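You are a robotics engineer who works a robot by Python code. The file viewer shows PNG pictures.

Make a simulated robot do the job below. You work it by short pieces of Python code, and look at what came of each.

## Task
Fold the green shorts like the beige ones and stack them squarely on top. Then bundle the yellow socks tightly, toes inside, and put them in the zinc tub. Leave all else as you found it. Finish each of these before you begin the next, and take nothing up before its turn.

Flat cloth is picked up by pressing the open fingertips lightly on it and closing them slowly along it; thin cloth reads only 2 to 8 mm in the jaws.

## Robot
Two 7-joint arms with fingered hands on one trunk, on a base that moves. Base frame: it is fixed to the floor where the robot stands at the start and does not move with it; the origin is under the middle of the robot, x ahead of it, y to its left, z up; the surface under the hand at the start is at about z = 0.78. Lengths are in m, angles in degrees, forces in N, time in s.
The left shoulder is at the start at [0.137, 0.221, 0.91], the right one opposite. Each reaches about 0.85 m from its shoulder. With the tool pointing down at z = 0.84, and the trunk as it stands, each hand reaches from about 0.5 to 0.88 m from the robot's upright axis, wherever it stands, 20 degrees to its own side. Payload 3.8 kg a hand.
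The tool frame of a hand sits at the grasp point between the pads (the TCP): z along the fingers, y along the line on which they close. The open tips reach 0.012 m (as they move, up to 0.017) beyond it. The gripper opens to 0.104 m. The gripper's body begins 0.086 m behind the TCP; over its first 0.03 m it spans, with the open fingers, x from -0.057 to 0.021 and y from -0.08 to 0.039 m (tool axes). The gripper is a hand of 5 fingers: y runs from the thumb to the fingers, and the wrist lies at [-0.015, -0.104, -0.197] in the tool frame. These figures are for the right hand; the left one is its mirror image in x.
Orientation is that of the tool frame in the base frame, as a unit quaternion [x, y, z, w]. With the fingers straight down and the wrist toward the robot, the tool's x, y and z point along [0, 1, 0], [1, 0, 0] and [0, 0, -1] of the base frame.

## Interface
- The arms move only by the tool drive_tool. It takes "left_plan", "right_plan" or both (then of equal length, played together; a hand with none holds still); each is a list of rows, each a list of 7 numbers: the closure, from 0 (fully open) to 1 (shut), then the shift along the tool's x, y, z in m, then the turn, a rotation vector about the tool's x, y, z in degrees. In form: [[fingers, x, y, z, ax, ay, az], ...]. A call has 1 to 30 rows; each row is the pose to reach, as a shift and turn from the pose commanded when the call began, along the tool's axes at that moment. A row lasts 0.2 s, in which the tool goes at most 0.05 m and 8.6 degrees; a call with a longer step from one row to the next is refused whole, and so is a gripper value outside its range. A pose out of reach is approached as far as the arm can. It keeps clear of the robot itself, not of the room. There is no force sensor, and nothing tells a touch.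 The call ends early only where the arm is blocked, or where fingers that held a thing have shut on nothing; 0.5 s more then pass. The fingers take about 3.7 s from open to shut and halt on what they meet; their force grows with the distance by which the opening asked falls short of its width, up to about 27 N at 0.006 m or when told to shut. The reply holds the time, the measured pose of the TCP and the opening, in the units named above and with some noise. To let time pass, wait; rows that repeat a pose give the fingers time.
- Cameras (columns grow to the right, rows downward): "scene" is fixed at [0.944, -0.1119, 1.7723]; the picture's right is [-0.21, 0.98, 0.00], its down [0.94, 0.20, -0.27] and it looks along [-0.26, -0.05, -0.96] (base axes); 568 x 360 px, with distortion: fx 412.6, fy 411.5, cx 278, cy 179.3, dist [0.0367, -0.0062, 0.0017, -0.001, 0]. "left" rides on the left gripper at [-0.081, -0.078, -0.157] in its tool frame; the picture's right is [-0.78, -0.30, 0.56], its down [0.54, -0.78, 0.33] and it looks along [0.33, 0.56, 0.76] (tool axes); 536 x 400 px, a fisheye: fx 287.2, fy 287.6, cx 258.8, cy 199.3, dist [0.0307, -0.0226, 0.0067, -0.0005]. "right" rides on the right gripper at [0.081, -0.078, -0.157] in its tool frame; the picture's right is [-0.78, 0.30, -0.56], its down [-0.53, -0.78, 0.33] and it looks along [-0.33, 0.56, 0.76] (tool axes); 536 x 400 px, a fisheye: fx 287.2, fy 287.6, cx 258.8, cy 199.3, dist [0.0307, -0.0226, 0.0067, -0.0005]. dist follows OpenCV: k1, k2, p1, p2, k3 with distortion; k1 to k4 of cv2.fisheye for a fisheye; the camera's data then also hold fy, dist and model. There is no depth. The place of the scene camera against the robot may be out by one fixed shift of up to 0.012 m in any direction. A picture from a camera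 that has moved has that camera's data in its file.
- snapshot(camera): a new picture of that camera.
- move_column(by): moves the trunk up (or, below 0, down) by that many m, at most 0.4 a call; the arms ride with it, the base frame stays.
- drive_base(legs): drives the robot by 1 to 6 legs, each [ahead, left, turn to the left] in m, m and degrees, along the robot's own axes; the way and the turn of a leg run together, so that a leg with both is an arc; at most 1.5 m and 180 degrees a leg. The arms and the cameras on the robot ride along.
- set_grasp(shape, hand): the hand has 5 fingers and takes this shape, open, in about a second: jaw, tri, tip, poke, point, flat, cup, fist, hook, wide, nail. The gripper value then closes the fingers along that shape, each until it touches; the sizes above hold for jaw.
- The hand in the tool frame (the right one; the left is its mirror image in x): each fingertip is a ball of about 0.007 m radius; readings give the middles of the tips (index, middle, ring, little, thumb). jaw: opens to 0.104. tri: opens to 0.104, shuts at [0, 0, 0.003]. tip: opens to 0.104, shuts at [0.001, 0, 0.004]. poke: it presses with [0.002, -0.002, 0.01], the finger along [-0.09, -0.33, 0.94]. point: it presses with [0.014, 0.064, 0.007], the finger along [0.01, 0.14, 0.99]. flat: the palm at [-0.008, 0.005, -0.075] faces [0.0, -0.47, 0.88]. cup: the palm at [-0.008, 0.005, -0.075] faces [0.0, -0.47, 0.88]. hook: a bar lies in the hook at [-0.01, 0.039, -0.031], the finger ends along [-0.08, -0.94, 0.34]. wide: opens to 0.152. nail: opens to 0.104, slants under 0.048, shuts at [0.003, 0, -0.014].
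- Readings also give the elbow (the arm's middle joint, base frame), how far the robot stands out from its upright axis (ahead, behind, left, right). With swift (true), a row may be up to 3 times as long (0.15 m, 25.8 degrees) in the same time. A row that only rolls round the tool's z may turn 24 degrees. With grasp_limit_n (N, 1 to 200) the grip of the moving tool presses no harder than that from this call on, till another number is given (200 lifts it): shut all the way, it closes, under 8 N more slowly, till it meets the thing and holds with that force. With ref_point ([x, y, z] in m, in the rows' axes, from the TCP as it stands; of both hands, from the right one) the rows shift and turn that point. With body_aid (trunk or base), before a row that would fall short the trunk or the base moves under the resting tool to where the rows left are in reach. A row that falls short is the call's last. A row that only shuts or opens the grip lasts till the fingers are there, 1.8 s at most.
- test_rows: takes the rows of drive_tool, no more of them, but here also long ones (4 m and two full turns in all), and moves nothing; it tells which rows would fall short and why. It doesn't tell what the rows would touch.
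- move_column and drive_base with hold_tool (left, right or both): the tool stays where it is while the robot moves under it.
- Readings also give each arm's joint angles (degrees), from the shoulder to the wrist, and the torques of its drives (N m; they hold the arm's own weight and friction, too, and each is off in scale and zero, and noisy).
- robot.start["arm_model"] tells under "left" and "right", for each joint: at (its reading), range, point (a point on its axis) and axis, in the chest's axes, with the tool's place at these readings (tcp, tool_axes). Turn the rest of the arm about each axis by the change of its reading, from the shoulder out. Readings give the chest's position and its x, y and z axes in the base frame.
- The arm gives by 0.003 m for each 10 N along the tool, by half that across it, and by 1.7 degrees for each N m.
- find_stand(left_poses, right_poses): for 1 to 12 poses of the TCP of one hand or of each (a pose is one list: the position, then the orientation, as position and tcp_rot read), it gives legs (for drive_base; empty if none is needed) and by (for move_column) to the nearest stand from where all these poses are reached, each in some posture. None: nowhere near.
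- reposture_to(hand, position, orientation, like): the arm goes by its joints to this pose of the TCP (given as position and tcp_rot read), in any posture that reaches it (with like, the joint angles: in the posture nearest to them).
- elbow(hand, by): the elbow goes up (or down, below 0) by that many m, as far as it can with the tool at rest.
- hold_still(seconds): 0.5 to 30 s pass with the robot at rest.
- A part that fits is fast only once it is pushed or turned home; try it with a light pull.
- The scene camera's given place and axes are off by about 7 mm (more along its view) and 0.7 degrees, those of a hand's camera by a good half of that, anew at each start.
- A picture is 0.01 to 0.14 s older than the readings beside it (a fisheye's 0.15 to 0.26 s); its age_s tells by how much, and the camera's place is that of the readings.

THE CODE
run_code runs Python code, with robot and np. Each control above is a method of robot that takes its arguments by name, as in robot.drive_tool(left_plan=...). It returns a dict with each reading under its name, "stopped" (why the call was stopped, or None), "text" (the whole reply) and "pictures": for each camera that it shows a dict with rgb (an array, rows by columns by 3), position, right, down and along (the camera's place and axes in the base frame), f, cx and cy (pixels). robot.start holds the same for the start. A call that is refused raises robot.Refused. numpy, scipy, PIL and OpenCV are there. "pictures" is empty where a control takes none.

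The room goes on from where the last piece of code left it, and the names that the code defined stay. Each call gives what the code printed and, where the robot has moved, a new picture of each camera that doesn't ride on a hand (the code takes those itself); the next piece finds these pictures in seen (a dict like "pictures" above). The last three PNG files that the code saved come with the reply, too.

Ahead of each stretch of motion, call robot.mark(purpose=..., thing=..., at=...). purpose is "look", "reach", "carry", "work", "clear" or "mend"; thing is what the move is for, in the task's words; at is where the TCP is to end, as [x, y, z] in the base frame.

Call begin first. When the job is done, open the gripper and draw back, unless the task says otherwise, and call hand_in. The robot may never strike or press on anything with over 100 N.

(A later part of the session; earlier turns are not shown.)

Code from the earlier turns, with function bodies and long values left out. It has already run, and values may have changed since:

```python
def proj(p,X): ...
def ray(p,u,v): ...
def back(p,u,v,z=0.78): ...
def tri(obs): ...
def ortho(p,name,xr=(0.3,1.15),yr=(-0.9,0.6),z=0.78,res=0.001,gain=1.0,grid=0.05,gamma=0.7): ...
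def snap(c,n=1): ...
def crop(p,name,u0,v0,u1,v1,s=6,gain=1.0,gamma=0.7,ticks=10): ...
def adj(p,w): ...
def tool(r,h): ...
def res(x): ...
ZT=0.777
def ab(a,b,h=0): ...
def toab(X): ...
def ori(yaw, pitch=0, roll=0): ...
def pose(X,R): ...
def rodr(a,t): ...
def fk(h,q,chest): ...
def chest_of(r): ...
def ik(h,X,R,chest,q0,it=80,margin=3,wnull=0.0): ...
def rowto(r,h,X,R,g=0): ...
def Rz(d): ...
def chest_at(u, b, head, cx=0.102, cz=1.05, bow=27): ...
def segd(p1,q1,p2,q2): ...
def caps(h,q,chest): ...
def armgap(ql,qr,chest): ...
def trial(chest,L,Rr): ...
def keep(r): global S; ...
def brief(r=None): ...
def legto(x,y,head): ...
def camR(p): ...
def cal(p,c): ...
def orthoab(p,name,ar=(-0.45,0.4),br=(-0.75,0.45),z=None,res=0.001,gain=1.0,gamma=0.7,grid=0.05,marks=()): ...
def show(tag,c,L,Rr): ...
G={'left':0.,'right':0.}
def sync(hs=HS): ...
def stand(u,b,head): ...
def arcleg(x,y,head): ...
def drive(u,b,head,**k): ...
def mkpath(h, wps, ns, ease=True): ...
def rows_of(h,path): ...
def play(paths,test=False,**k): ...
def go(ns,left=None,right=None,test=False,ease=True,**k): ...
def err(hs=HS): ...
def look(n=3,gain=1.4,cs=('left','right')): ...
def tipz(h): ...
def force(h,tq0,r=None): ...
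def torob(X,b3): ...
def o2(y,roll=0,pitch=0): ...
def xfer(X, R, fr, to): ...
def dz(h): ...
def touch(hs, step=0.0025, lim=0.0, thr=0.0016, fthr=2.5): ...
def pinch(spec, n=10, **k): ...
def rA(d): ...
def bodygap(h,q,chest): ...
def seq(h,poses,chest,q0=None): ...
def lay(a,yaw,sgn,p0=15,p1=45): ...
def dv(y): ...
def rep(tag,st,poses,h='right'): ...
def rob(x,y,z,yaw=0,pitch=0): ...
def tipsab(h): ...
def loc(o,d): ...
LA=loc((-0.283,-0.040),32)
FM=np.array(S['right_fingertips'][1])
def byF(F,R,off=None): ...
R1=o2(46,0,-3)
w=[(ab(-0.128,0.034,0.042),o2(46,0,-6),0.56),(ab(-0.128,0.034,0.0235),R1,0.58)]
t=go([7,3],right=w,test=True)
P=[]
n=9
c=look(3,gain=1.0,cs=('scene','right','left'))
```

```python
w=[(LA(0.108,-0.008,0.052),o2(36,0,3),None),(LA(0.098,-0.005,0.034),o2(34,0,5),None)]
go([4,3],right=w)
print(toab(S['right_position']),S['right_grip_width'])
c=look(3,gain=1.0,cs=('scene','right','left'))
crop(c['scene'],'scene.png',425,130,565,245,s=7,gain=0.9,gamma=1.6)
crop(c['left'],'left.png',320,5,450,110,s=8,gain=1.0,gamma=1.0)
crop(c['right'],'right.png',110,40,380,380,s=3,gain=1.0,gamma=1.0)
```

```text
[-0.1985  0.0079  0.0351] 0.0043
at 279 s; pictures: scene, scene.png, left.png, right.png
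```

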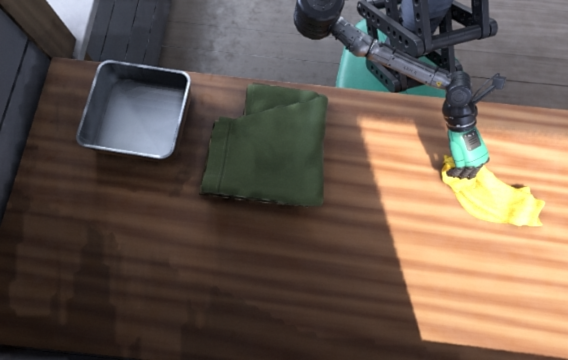

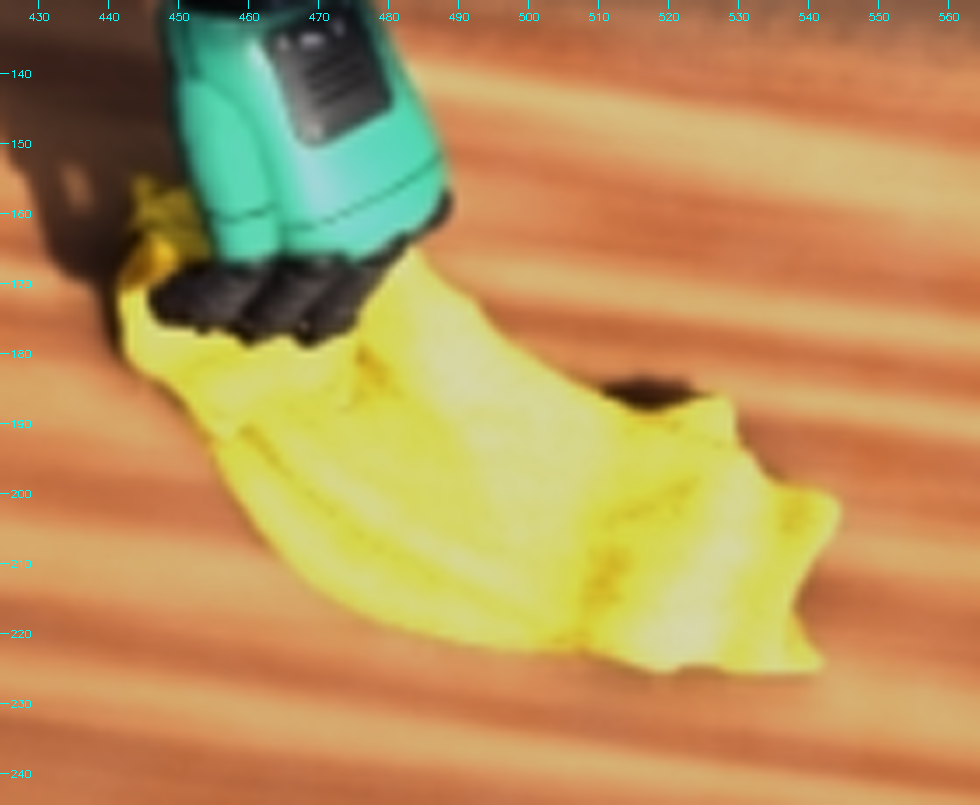

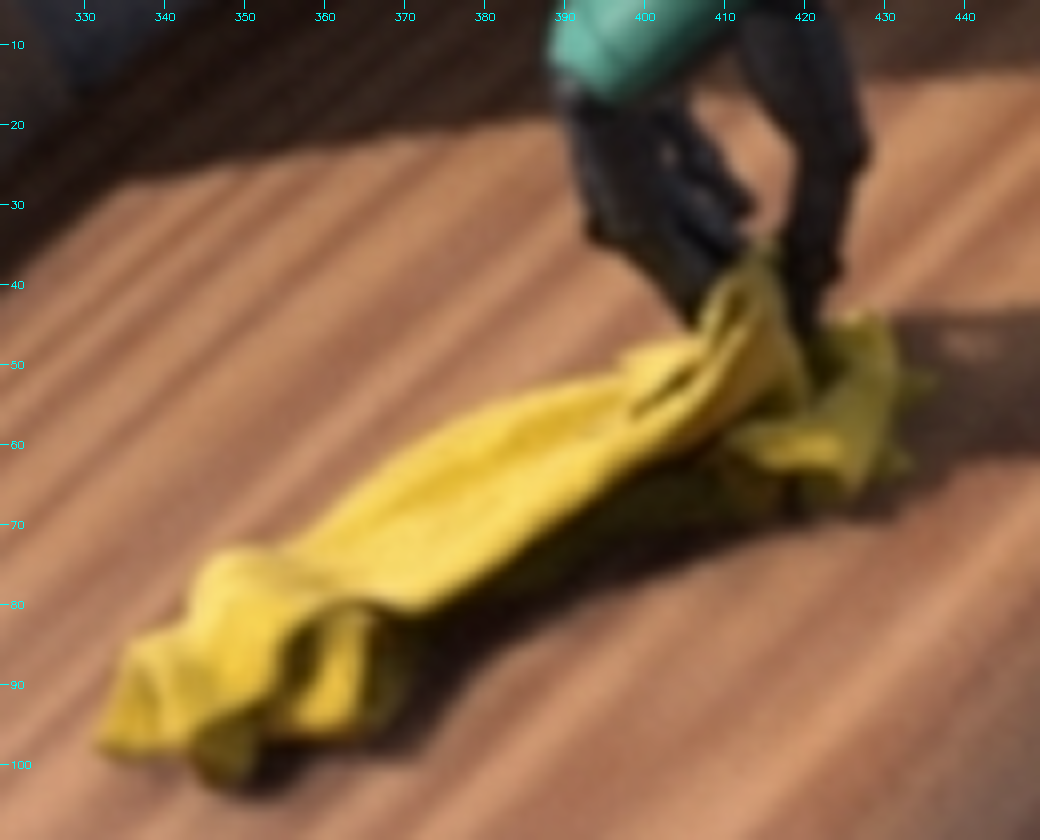

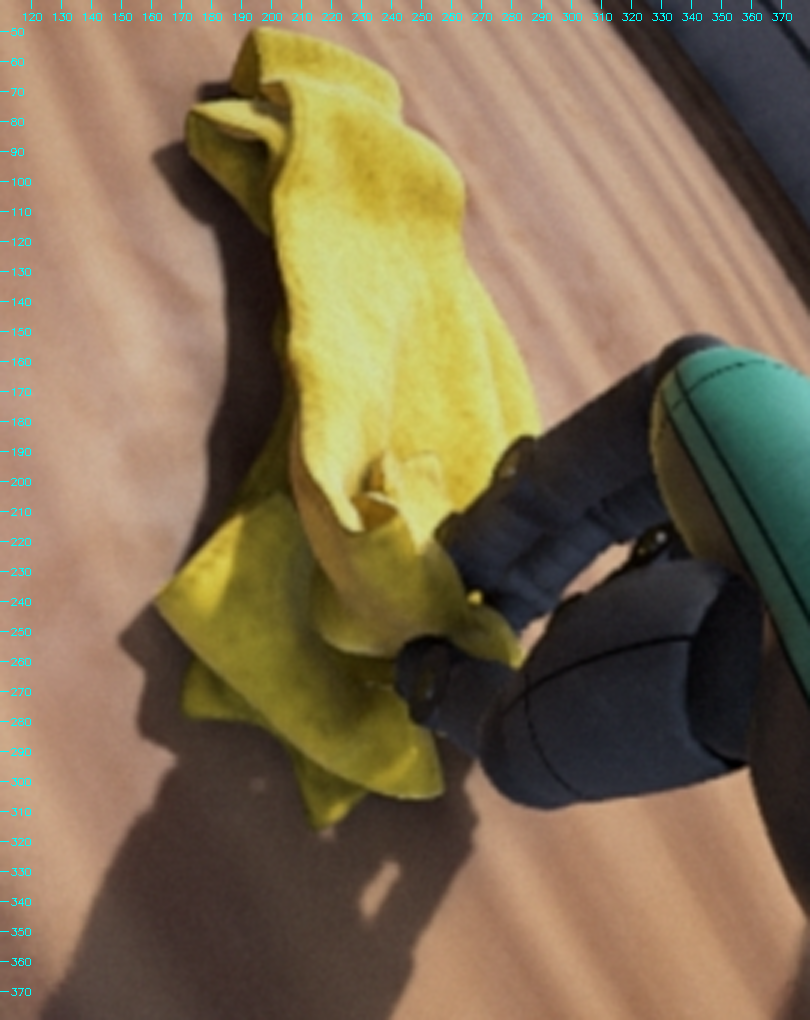

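```python
def toLA(X,o=(-0.283,-0.040),d=32):
    p=toab(X); e=np.array([np.cos(np.radians(d)),np.sin(np.radians(d))]); n=np.array([-e[1],e[0]])
    return np.array([(p[:2]-o)@e,(p[:2]-o)@n,p[2]]).round(4)
for nm,uv,h in [('A ridge in',(162,240),.022),('A ridge out',(257,303),.022),('horn in',(171,278),.004),('horn out',(215,315),.004),('B fold in',(215,250),.03),('B tip in',(252,191),.025)]:
    print(nm,toLA(back(c['right'],*uv,ZT+h)))
print('B out',toLA(back(c['scene'],442,172,ZT+.03)))
# half separation of tip centres for a closure
def half(g): return 0.0595-0.052*g
def byTF(L,T,F,yaw,l,g=None):
    # pose from thumb tip T=(s,h) and finger tip F=(s,h) in local frame L
    T=np.array(T);F=np.array(F); d=F-T; sep=np.linalg.norm(d); p=np.degrees(np.arctan2(d[1],d[0]))
    R=o2(yaw,0,p); m=(T+F)/2
    return (L(m[0],l,m[1])-R.apply([0,0,0.004]),R,float(np.clip((0.0595-sep/2)/0.052,0,1)) if g is None else g)
w=[byTF(LA,(0.075,0.045),(0.116,0.032),33,0.0),byTF(LA,(0.043,0.036),(0.118,0.028),33,0.004),byTF(LA,(0.040,0.009),(0.118,0.019),33,0.004)]
for x in w: print(toLA(x[0]),round(x[2],2))
t=go([6,5,4],right=w,test=True,ease=False)
if 'every row' in t:
    robot.mark(purpose='reach',thing='yellow socks',at=w[-1][0].tolist())
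    go([6,5,4],right=w,ease=False); print(toLA(S['right_position']),S['right_grip_width'])
    X,R=tool(S,'right'); print([toLA(X+R.apply(t)) for t in S['right_fingertips']])
    c=look(3,gain=1.0,cs=('right','left'))
    crop(c['left'],'left.png',320,5,450,110,s=8,gain=1.0,gamma=1.0)
    crop(c['right'],'right.png',110,40,380,380,s=3,gain=1.0,gamma=1.0)
```

```text
A ridge in [0.0755 0.0527 0.022 ]
A ridge out [ 0.0717 -0.0246  0.022 ]
horn in [0.0635 0.0329 0.004 ]
horn out [ 0.0556 -0.0062  0.004 ]
B fold in [0.0857 0.0213 0.03  ]
B tip in [0.1496 0.0115 0.025 ]
B out [ 0.0996 -0.0499  0.03  ]
[0.0967 0.     0.0423] 0.73
[0.0809 0.004  0.036 ] 0.42
[0.0785 0.004  0.018 ] 0.39
right max step 0.0058 3.8
every row is in reach
right fingertips at the last pose, as now bent (base frame): [[0.522, 0.259, 0.793], [0.532, 0.245, 0.794], [0.538, 0.229, 0.796], [0.548, 0.218, 0.808], [0.513, 0.245, 0.793]]
[0.0781 0.0046 0.0188] 0.0632
[array([0.1162, 0.0113, 0.0195]), array([ 0.1174, -0.0054,  0.0205]), array([ 0.1172, -0.0228,  0.0244]), array([ 0.1176, -0.0367,  0.0364]), array([0.0392, 0.0039, 0.0102])]
at 283 s; pictures: scene, left.png, right.png
```

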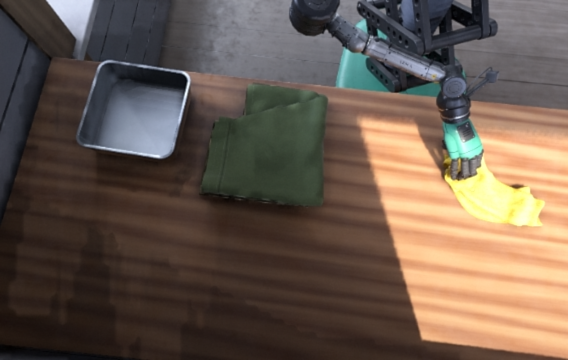

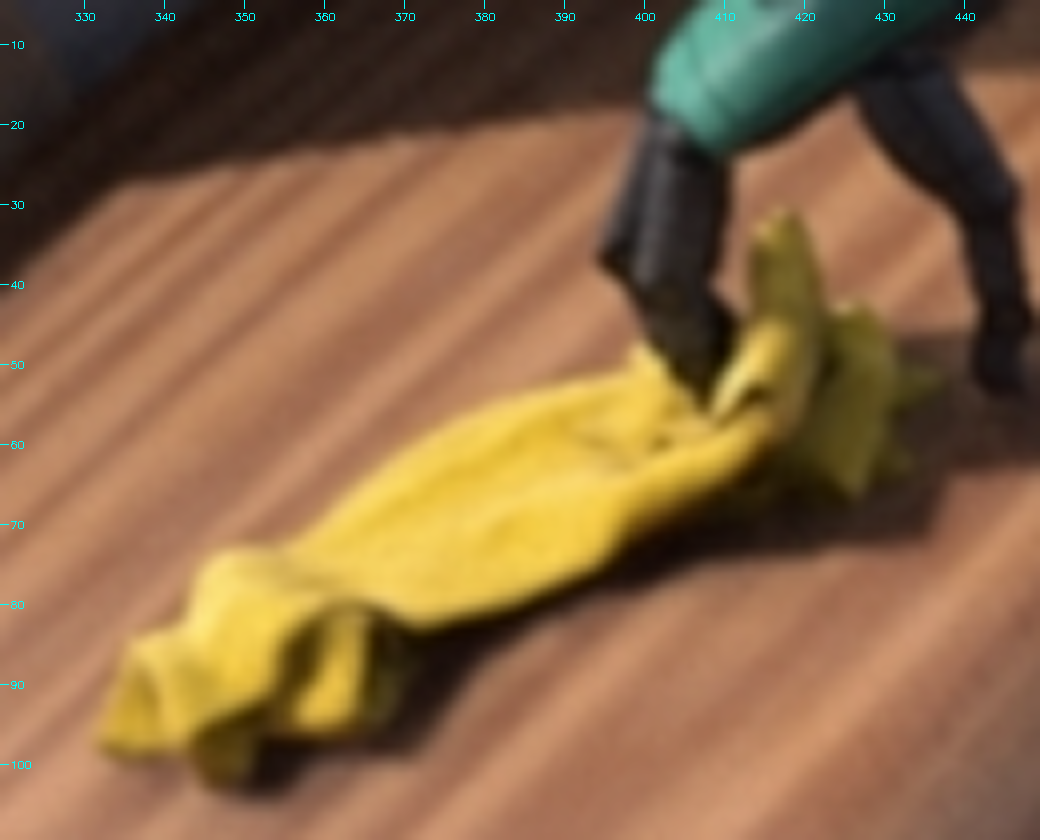

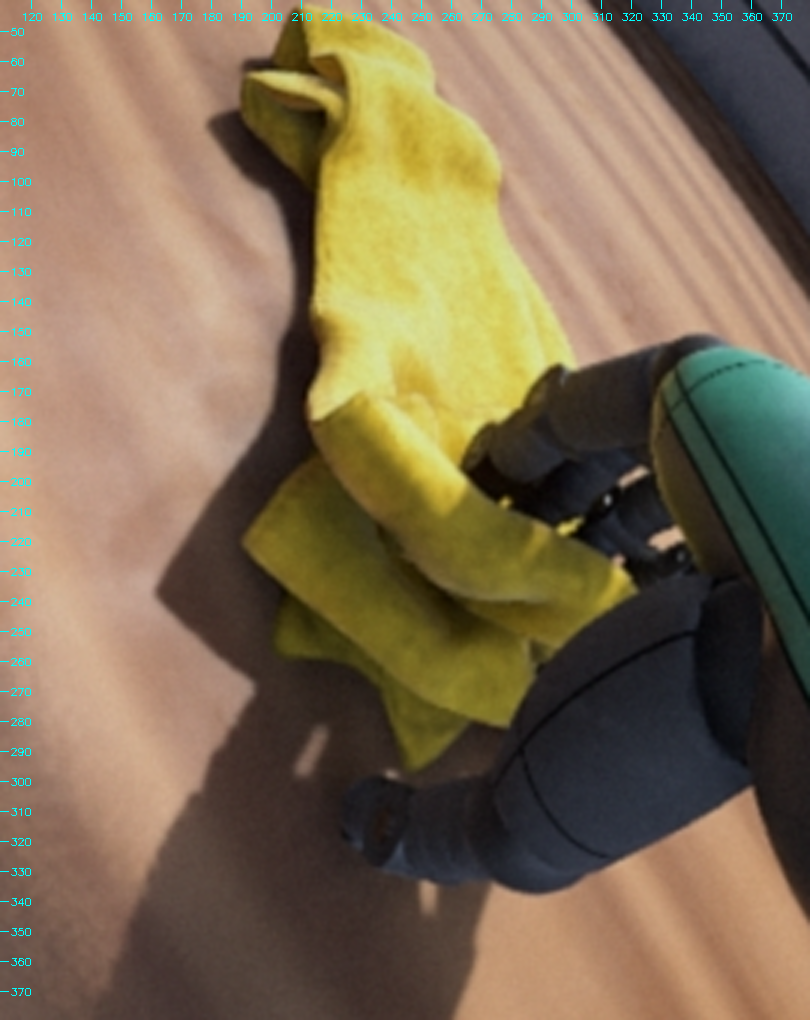

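```python
w=[byTF(LA,(0.052,0.0075),(0.118,0.0185),33,0.008),byTF(LA,(0.080,0.008),(0.118,0.018),33,0.008),byTF(LA,(0.094,0.0105),(0.118,0.018),33,0.008),byTF(LA,(0.095,0.0105),(0.118,0.018),33,0.008,1.0)]
for x in w: print(toLA(x[0]),round(x[2],2))
robot.mark(purpose='work',thing='yellow socks',at=w[-1][0].tolist())
go([3,5,3,3],right=w,ease=False,grasp_limit_n=6); print(toLA(S['right_position']),S['right_grip_width'])
def tl(L=toLA):
    X,R=tool(S,'right'); print(np.array([L(X+R.apply(t)) for t in S['right_fingertips']]))
tl()
c=look(3,gain=1.0,cs=('scene','right','left'))
crop(c['scene'],'scene.png',425,130,565,245,s=7,gain=0.9,gamma=1.6)
crop(c['left'],'left.png',320,5,450,110,s=8,gain=1.0,gamma=1.0)
crop(c['right'],'right.png',110,40,380,380,s=3,gain=1.0,gamma=1.0)
```

```text
[0.0843 0.008  0.0169] 0.5
[0.098  0.008  0.0169] 0.77
[0.1048 0.008  0.0181] 0.9
[0.1053 0.008  0.0181] 1.0
[0.1056 0.0087 0.0194] 0.0
[[ 0.1151  0.0156  0.0163]
 [ 0.112  -0.0024  0.0151]
 [ 0.1078 -0.019   0.0199]
 [ 0.1059 -0.0333  0.0318]
 [ 0.0898  0.0078  0.0104]]
at 287 s; pictures: scene, scene.png, left.png, right.png
```

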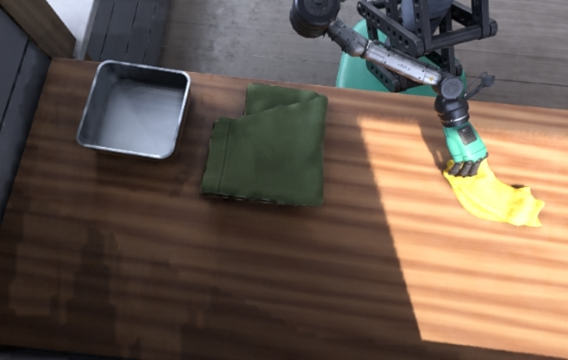

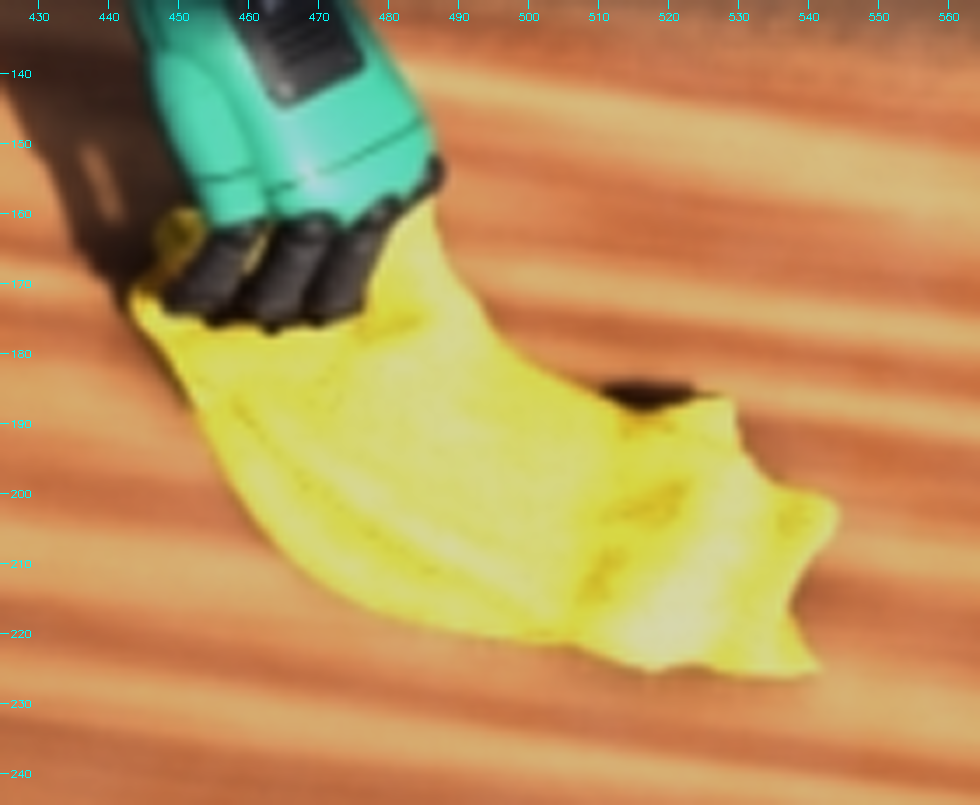

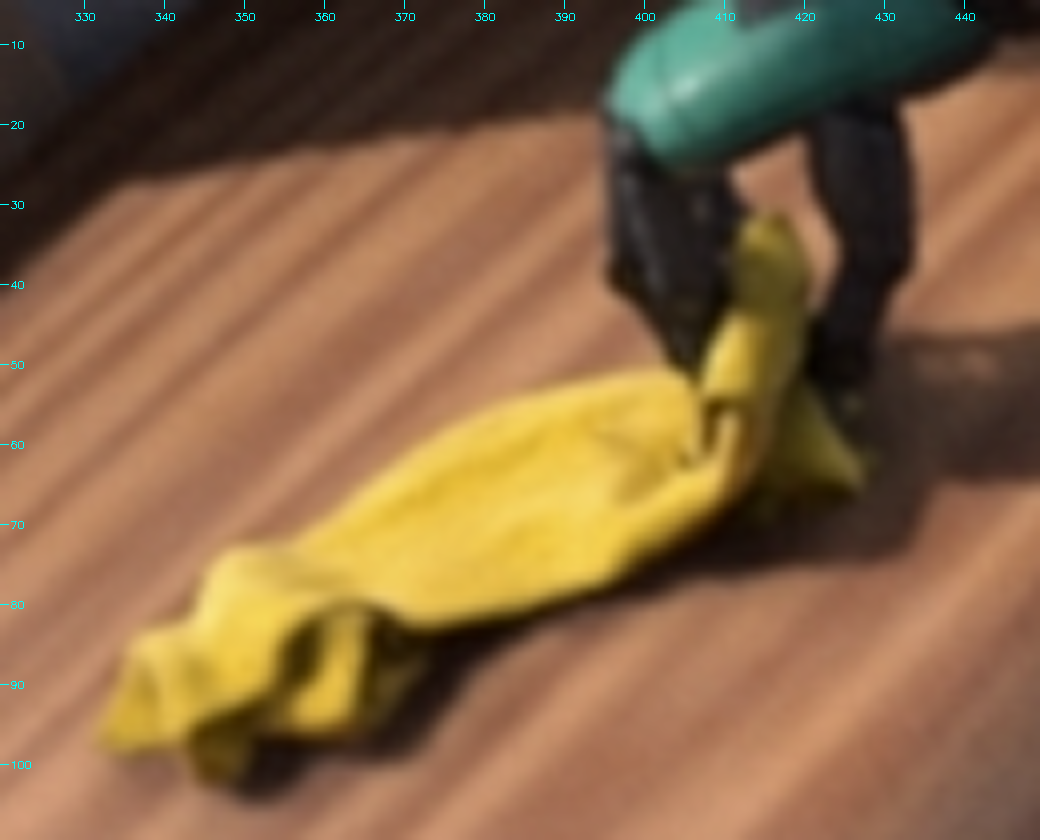

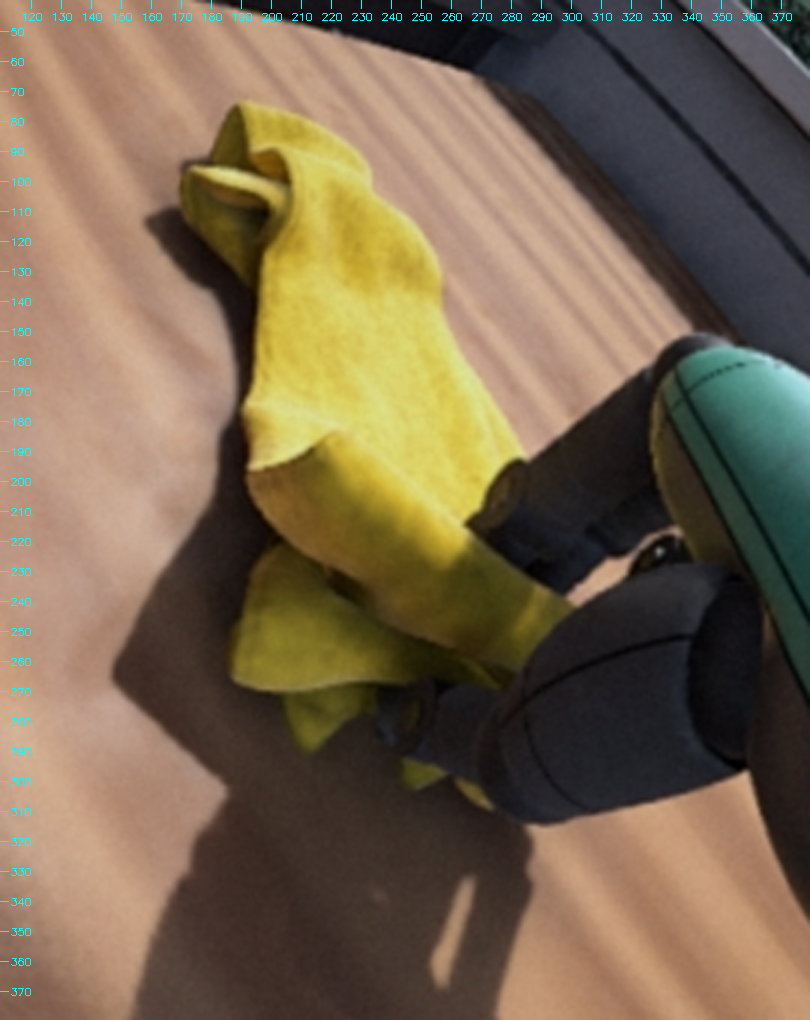

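```python
print(S['right_fingertips'])
w=[(LA(0.110,0.008,0.028),o2(33,0,-5),1.0),(LA(0.124,0.008,0.036),o2(34,0,-30),1.0),(LA(0.134,0.008,0.037),o2(35,0,-46),1.0)]
t=go([4,4,3],right=w,test=True)
if 'every row' in t:
    go([4,4,3],right=w,grasp_limit_n=10); print(toLA(S['right_position']),S['right_grip_width']); tl()
    c=look(3,gain=1.0,cs=('scene','right','left'))
    crop(c['scene'],'scene.png',425,130,565,245,s=7,gain=0.9,gamma=1.6)
    crop(c['left'],'left.png',320,5,450,110,s=8,gain=1.0,gamma=1.0)
    crop(c['right'],'right.png',110,40,380,380,s=3,gain=1.0,gamma=1.0)
```

```text
[[0.0068, 0.0082, 0.0059], [-0.0112, 0.0046, 0.006], [-0.0277, 0.0019, 0.0], [-0.0419, 0.0035, -0.012], [-0.0006, -0.0178, 0.0037]]
right max step 0.0054 7.8
every row is in reach
right fingertips at the last pose, as now bent (base frame): [[0.556, 0.29, 0.806], [0.567, 0.277, 0.807], [0.577, 0.263, 0.814], [0.594, 0.26, 0.821], [0.549, 0.276, 0.823]]
[0.1341 0.0083 0.0374] 0.0
[[ 0.134   0.0145  0.0304]
 [ 0.1349 -0.0022  0.0305]
 [ 0.1352 -0.0194  0.0371]
 [ 0.1469 -0.0324  0.0446]
 [ 0.1212  0.0079  0.045 ]]
at 290 s; pictures: scene, scene.png, left.png, right.png
```

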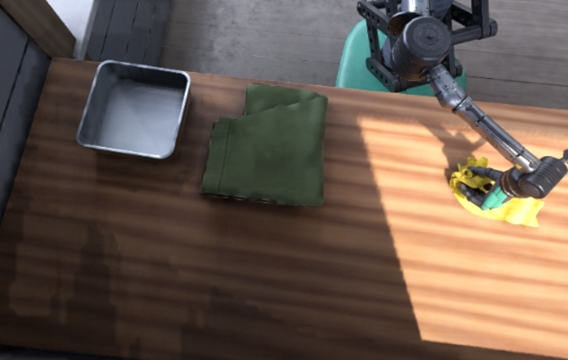

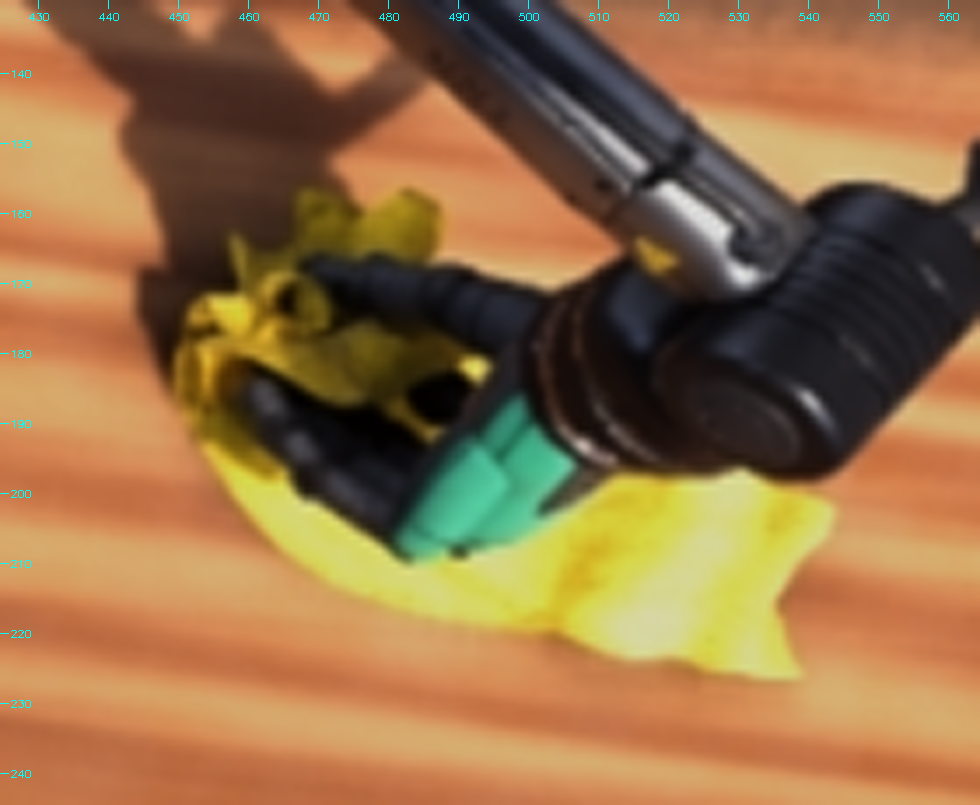

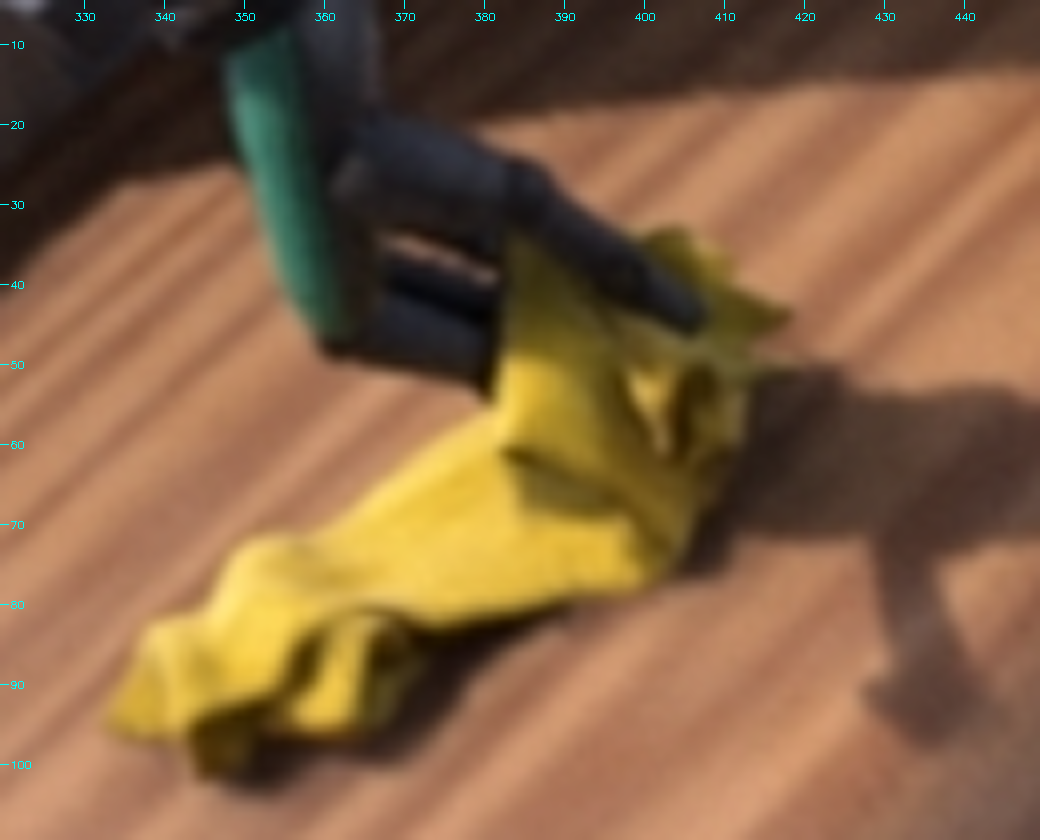

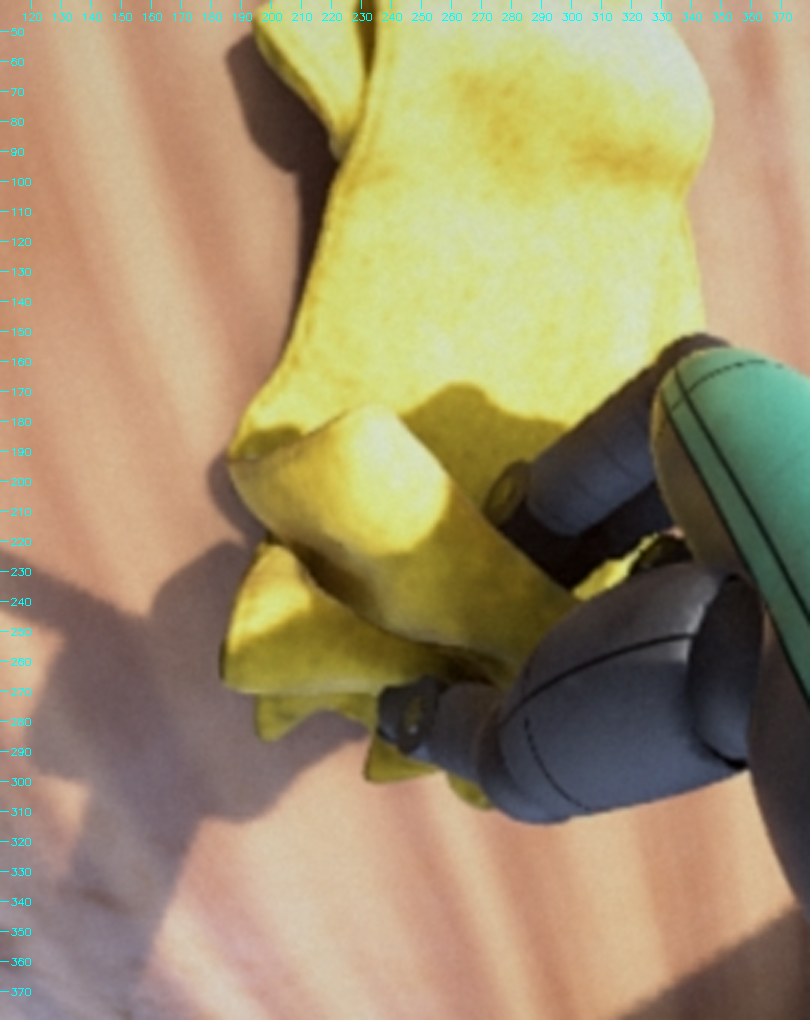

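```python
w=[byTF(LA,(0.129,0.043),(0.166,0.025),35,0.008),byTF(LA,(0.141,0.040),(0.200,0.025),35,0.008),byTF(LA,(0.151,0.032),(0.232,0.028),35,0.008)]
for x in w: print(toLA(x[0]),round(x[2],2))
t=go([6,4,5],right=w,test=True,ease=False)
if 'every row' in t:
    go([6,4,5],right=w,ease=False); print(toLA(S['right_position']),S['right_grip_width']); tl()
    c=look(3,gain=1.0,cs=('scene','right','left'))
    crop(c['scene'],'scene.png',425,130,565,245,s=7,gain=0.9,gamma=1.6)
    crop(c['left'],'left.png',320,5,450,110,s=8,gain=1.0,gamma=1.0)
    crop(c['right'],'right.png',110,60,380,400,s=3,gain=1.0,gamma=1.0)
```

```text
[0.1492 0.0081 0.0376] 0.75
[0.1715 0.0081 0.0364] 0.56
[0.1917 0.008  0.034 ] 0.36
right max step 0.0062 3.3
every row is in reach
right fingertips at the last pose, as now bent (base frame): [[0.605, 0.328, 0.806], [0.616, 0.315, 0.806], [0.623, 0.299, 0.811], [0.634, 0.29, 0.823], [0.593, 0.31, 0.808]]
[0.1911 0.0086 0.0338] 0.0657
[[ 0.2308  0.017   0.0281]
 [ 0.2312 -0.0001  0.0277]
 [ 0.2334 -0.0166  0.0312]
 [ 0.2361 -0.0317  0.0439]
 [ 0.1491  0.0064  0.0327]]
at 294 s; pictures: scene, scene.png, left.png, right.png
```

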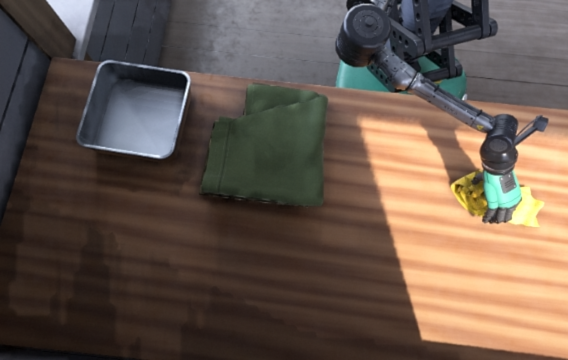

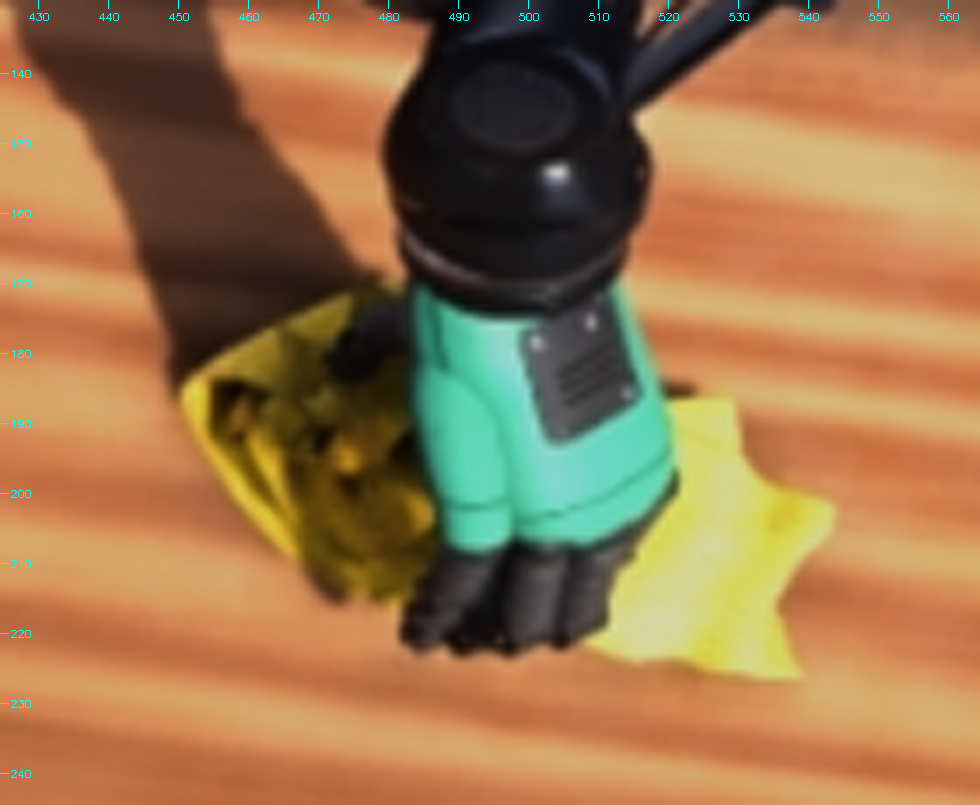

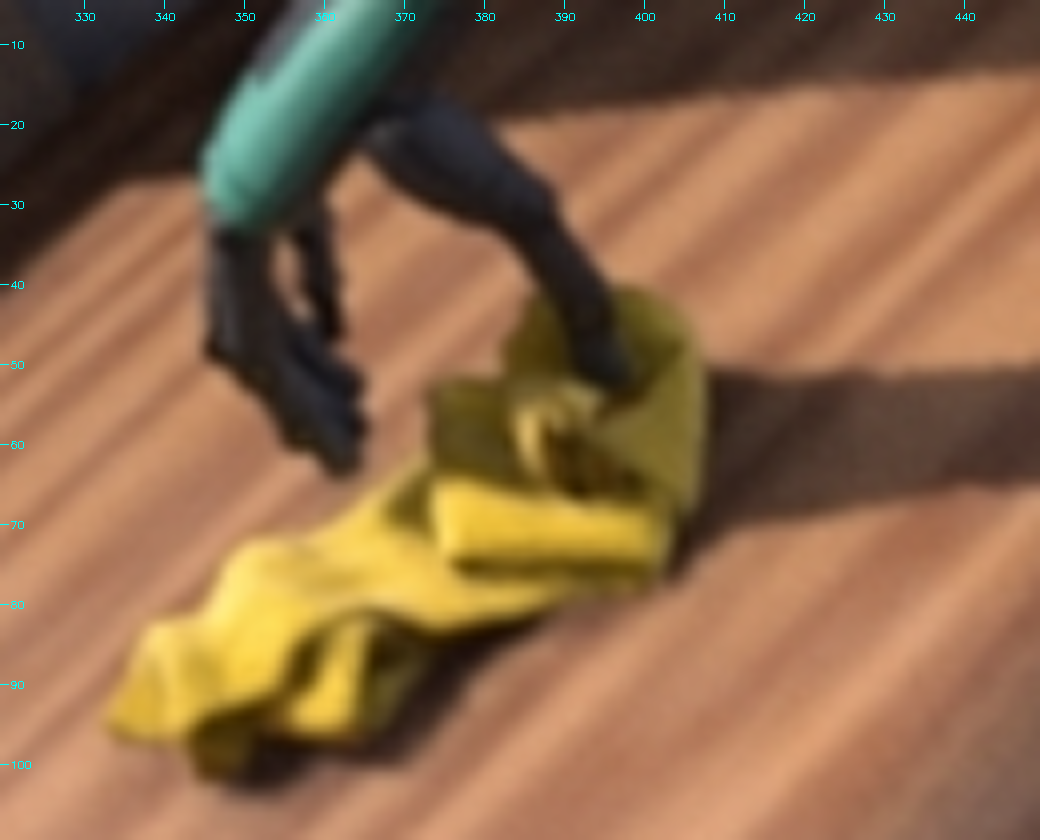

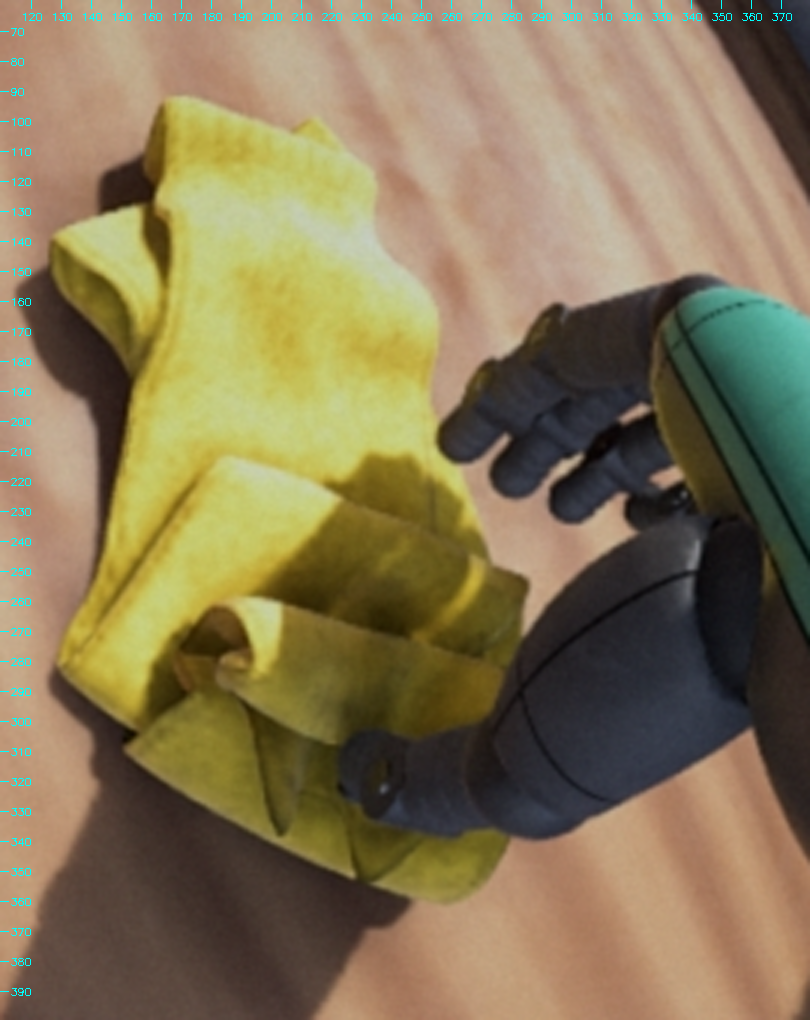

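```python
c=look(5,gain=1.0,cs=('scene','right','left'))
M=[]
for nm,uv,h in [('B crease in',(130,281),.012),('A crease in',(152,309),.015),('A crease out',(262,360),.015),('B front in',(185,213),.018),('B front out',(285,253),.018),('A apex in',(186,259),.035),('A horn in',(203,338),.03),('A horn out',(231,353),.03),('cuff in',(170,92),.02),('A wad in',(127,140),.03)]:
    X=back(c['right'],*uv,ZT+h); print(nm,toLA(X),toab(X),proj(c['left'],X).round(),proj(c['scene'],X).round()); M.append(toab(X))
orthoab(c['right'],'right.png',ar=(-0.26,-0.02),br=(-0.04,0.24),z=ZT+0.018,res=0.0003,gain=1.0,gamma=1.0,grid=0.02,marks=M);
orthoab(c['scene'],'scene.png',ar=(-0.26,-0.02),br=(-0.04,0.24),z=ZT+0.018,res=0.0003,gain=0.9,gamma=1.2,grid=0.02,marks=M);
```

```text
B crease in [0.1361 0.068  0.012 ] [-0.2036  0.0897  0.012 ] [398.  74.] [488. 167.]
A crease in [0.1279 0.048  0.015 ] [-0.2     0.0685  0.015 ] [402.  66.] [480. 167.]
A crease out [ 0.1301 -0.0402  0.015 ] [-0.1513 -0.0051  0.015 ] [403.  45.] [450. 183.]
B front in [0.1928 0.0609 0.018 ] [-0.1518  0.1138  0.018 ] [373.  74.] [500. 188.]
B front out [ 0.2125 -0.0222  0.018 ] [-0.0911  0.0538  0.018 ] [371.  54.] [475. 209.]
A apex in [0.1619 0.0488 0.035 ] [-0.1716  0.0872  0.035 ] [384.  62.] [492. 177.]
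A horn in [0.1261 0.0157 0.03  ] [-0.1843  0.0402  0.03  ] [401.  52.] [471. 170.]
A horn out [ 0.1251 -0.0059  0.03  ] [-0.1738  0.0213  0.03  ] [402.  47.] [463. 174.]
cuff in [0.2654 0.1235 0.02  ] [-0.1234  0.2054  0.02  ] [339.  97.] [541. 203.]
A wad in [0.2044 0.1198 0.03  ] [-0.1732  0.1699  0.03  ] [362.  88.] [527. 181.]
at 294 s; pictures: left.png, right.png, scene.png
```

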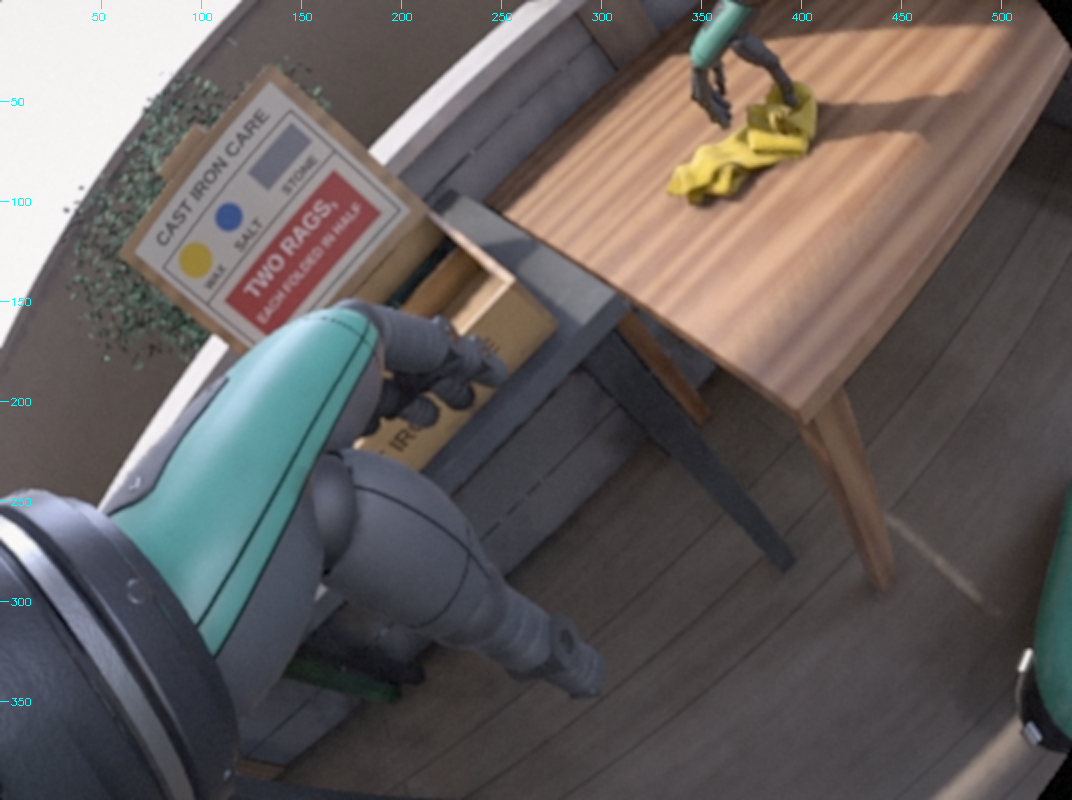

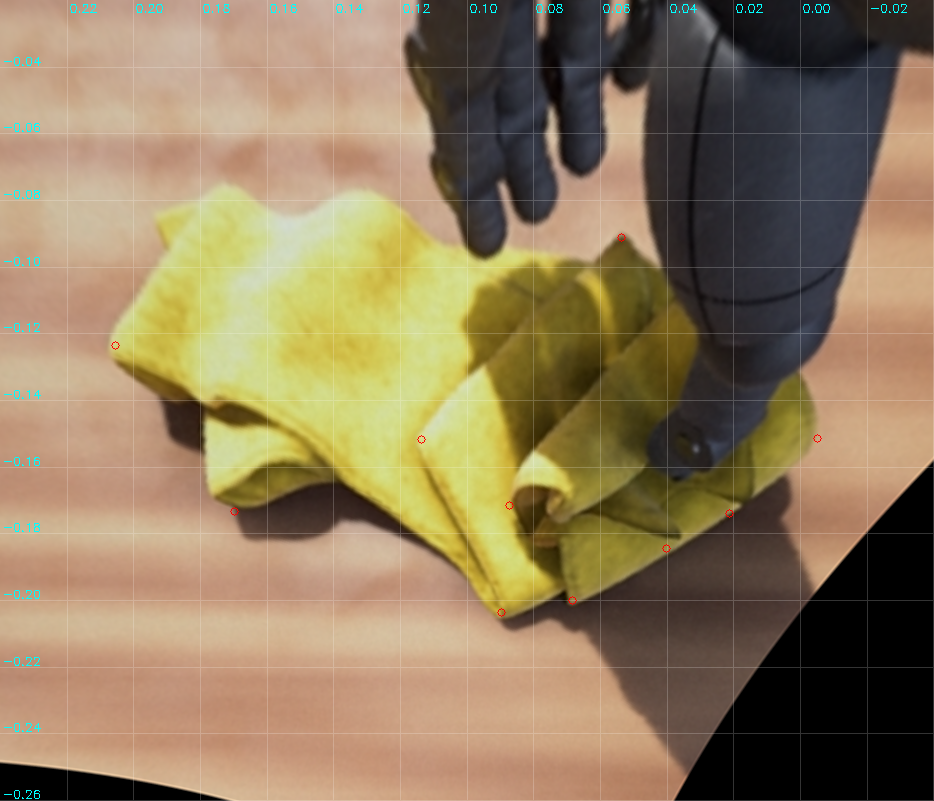

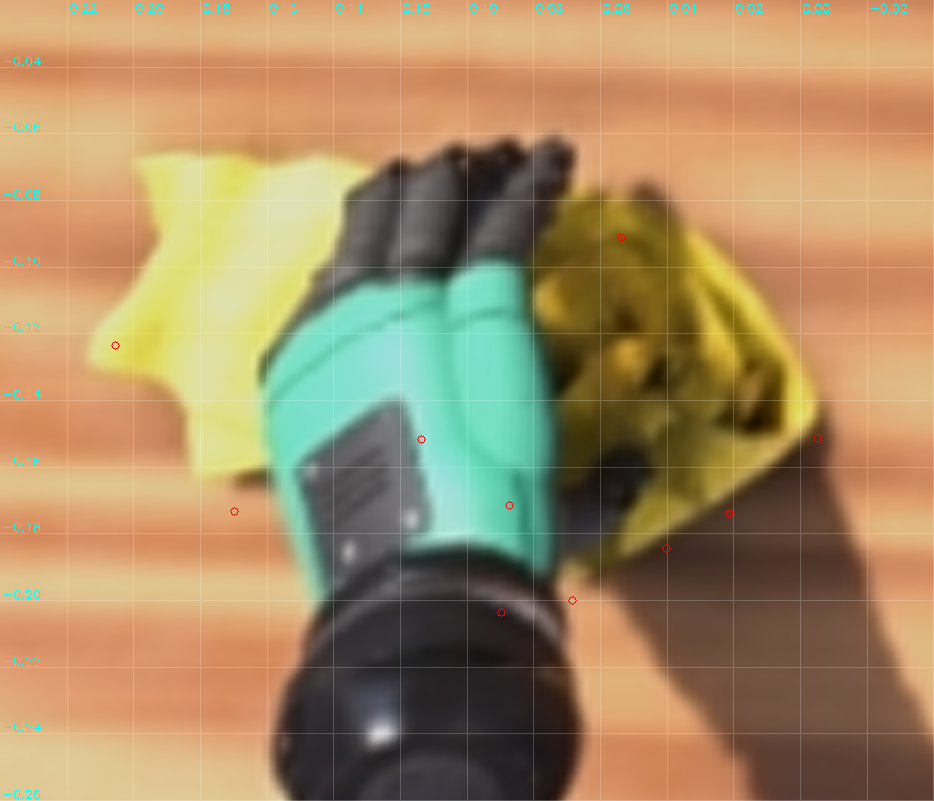

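```python
o2_,d2=(-0.175,0.04),40
L2=loc(o2_,d2); toL2=lambda X: toLA(X,o2_,d2)
w=[byTF(L2,(0.012,0.056),(0.088,0.05),38,0.004),byTF(L2,(-0.017,0.046),(0.060,0.046),40,0.005),byTF(L2,(-0.016,0.0085),(0.054,0.0215),40,0.005)]
for x in w: print(toL2(x[0]),round(x[2],2))
t=go([3,3,5],right=w,test=True)
if 'every row' in t:
    robot.mark(purpose='reach',thing='yellow socks',at=w[-1][0].tolist())
    go([3,3,5],right=w); print(toL2(S['right_position']),S['right_grip_width']); tl(toL2)
    c=look(3,gain=1.0,cs=('scene','right','left'))
    crop(c['scene'],'scene.png',425,130,565,245,s=7,gain=0.9,gamma=1.6)
    crop(c['left'],'left.png',320,5,450,110,s=8,gain=1.0,gamma=1.0)
    crop(c['right'],'right.png',110,60,380,400,s=3,gain=1.0,gamma=1.0)
```

```text
[0.0503 0.004  0.057 ] 0.41
[0.0215 0.005  0.05  ] 0.4
[0.0183 0.005  0.0189] 0.46
right max step 0.0155 2.6
every row is in reach
right fingertips at the last pose, as now bent (base frame): [[0.591, 0.337, 0.8], [0.603, 0.325, 0.8], [0.615, 0.313, 0.804], [0.625, 0.302, 0.816], [0.538, 0.274, 0.786]]
[0.0173 0.0053 0.0197] 0.0558
[[ 0.0519  0.0118  0.0219]
 [ 0.0536 -0.0054  0.0224]
 [ 0.0518 -0.0222  0.0261]
 [ 0.0527 -0.0371  0.0379]
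 [-0.0174  0.0055  0.0097]]
at 297 s; pictures: scene, scene.png, left.png, right.png
```

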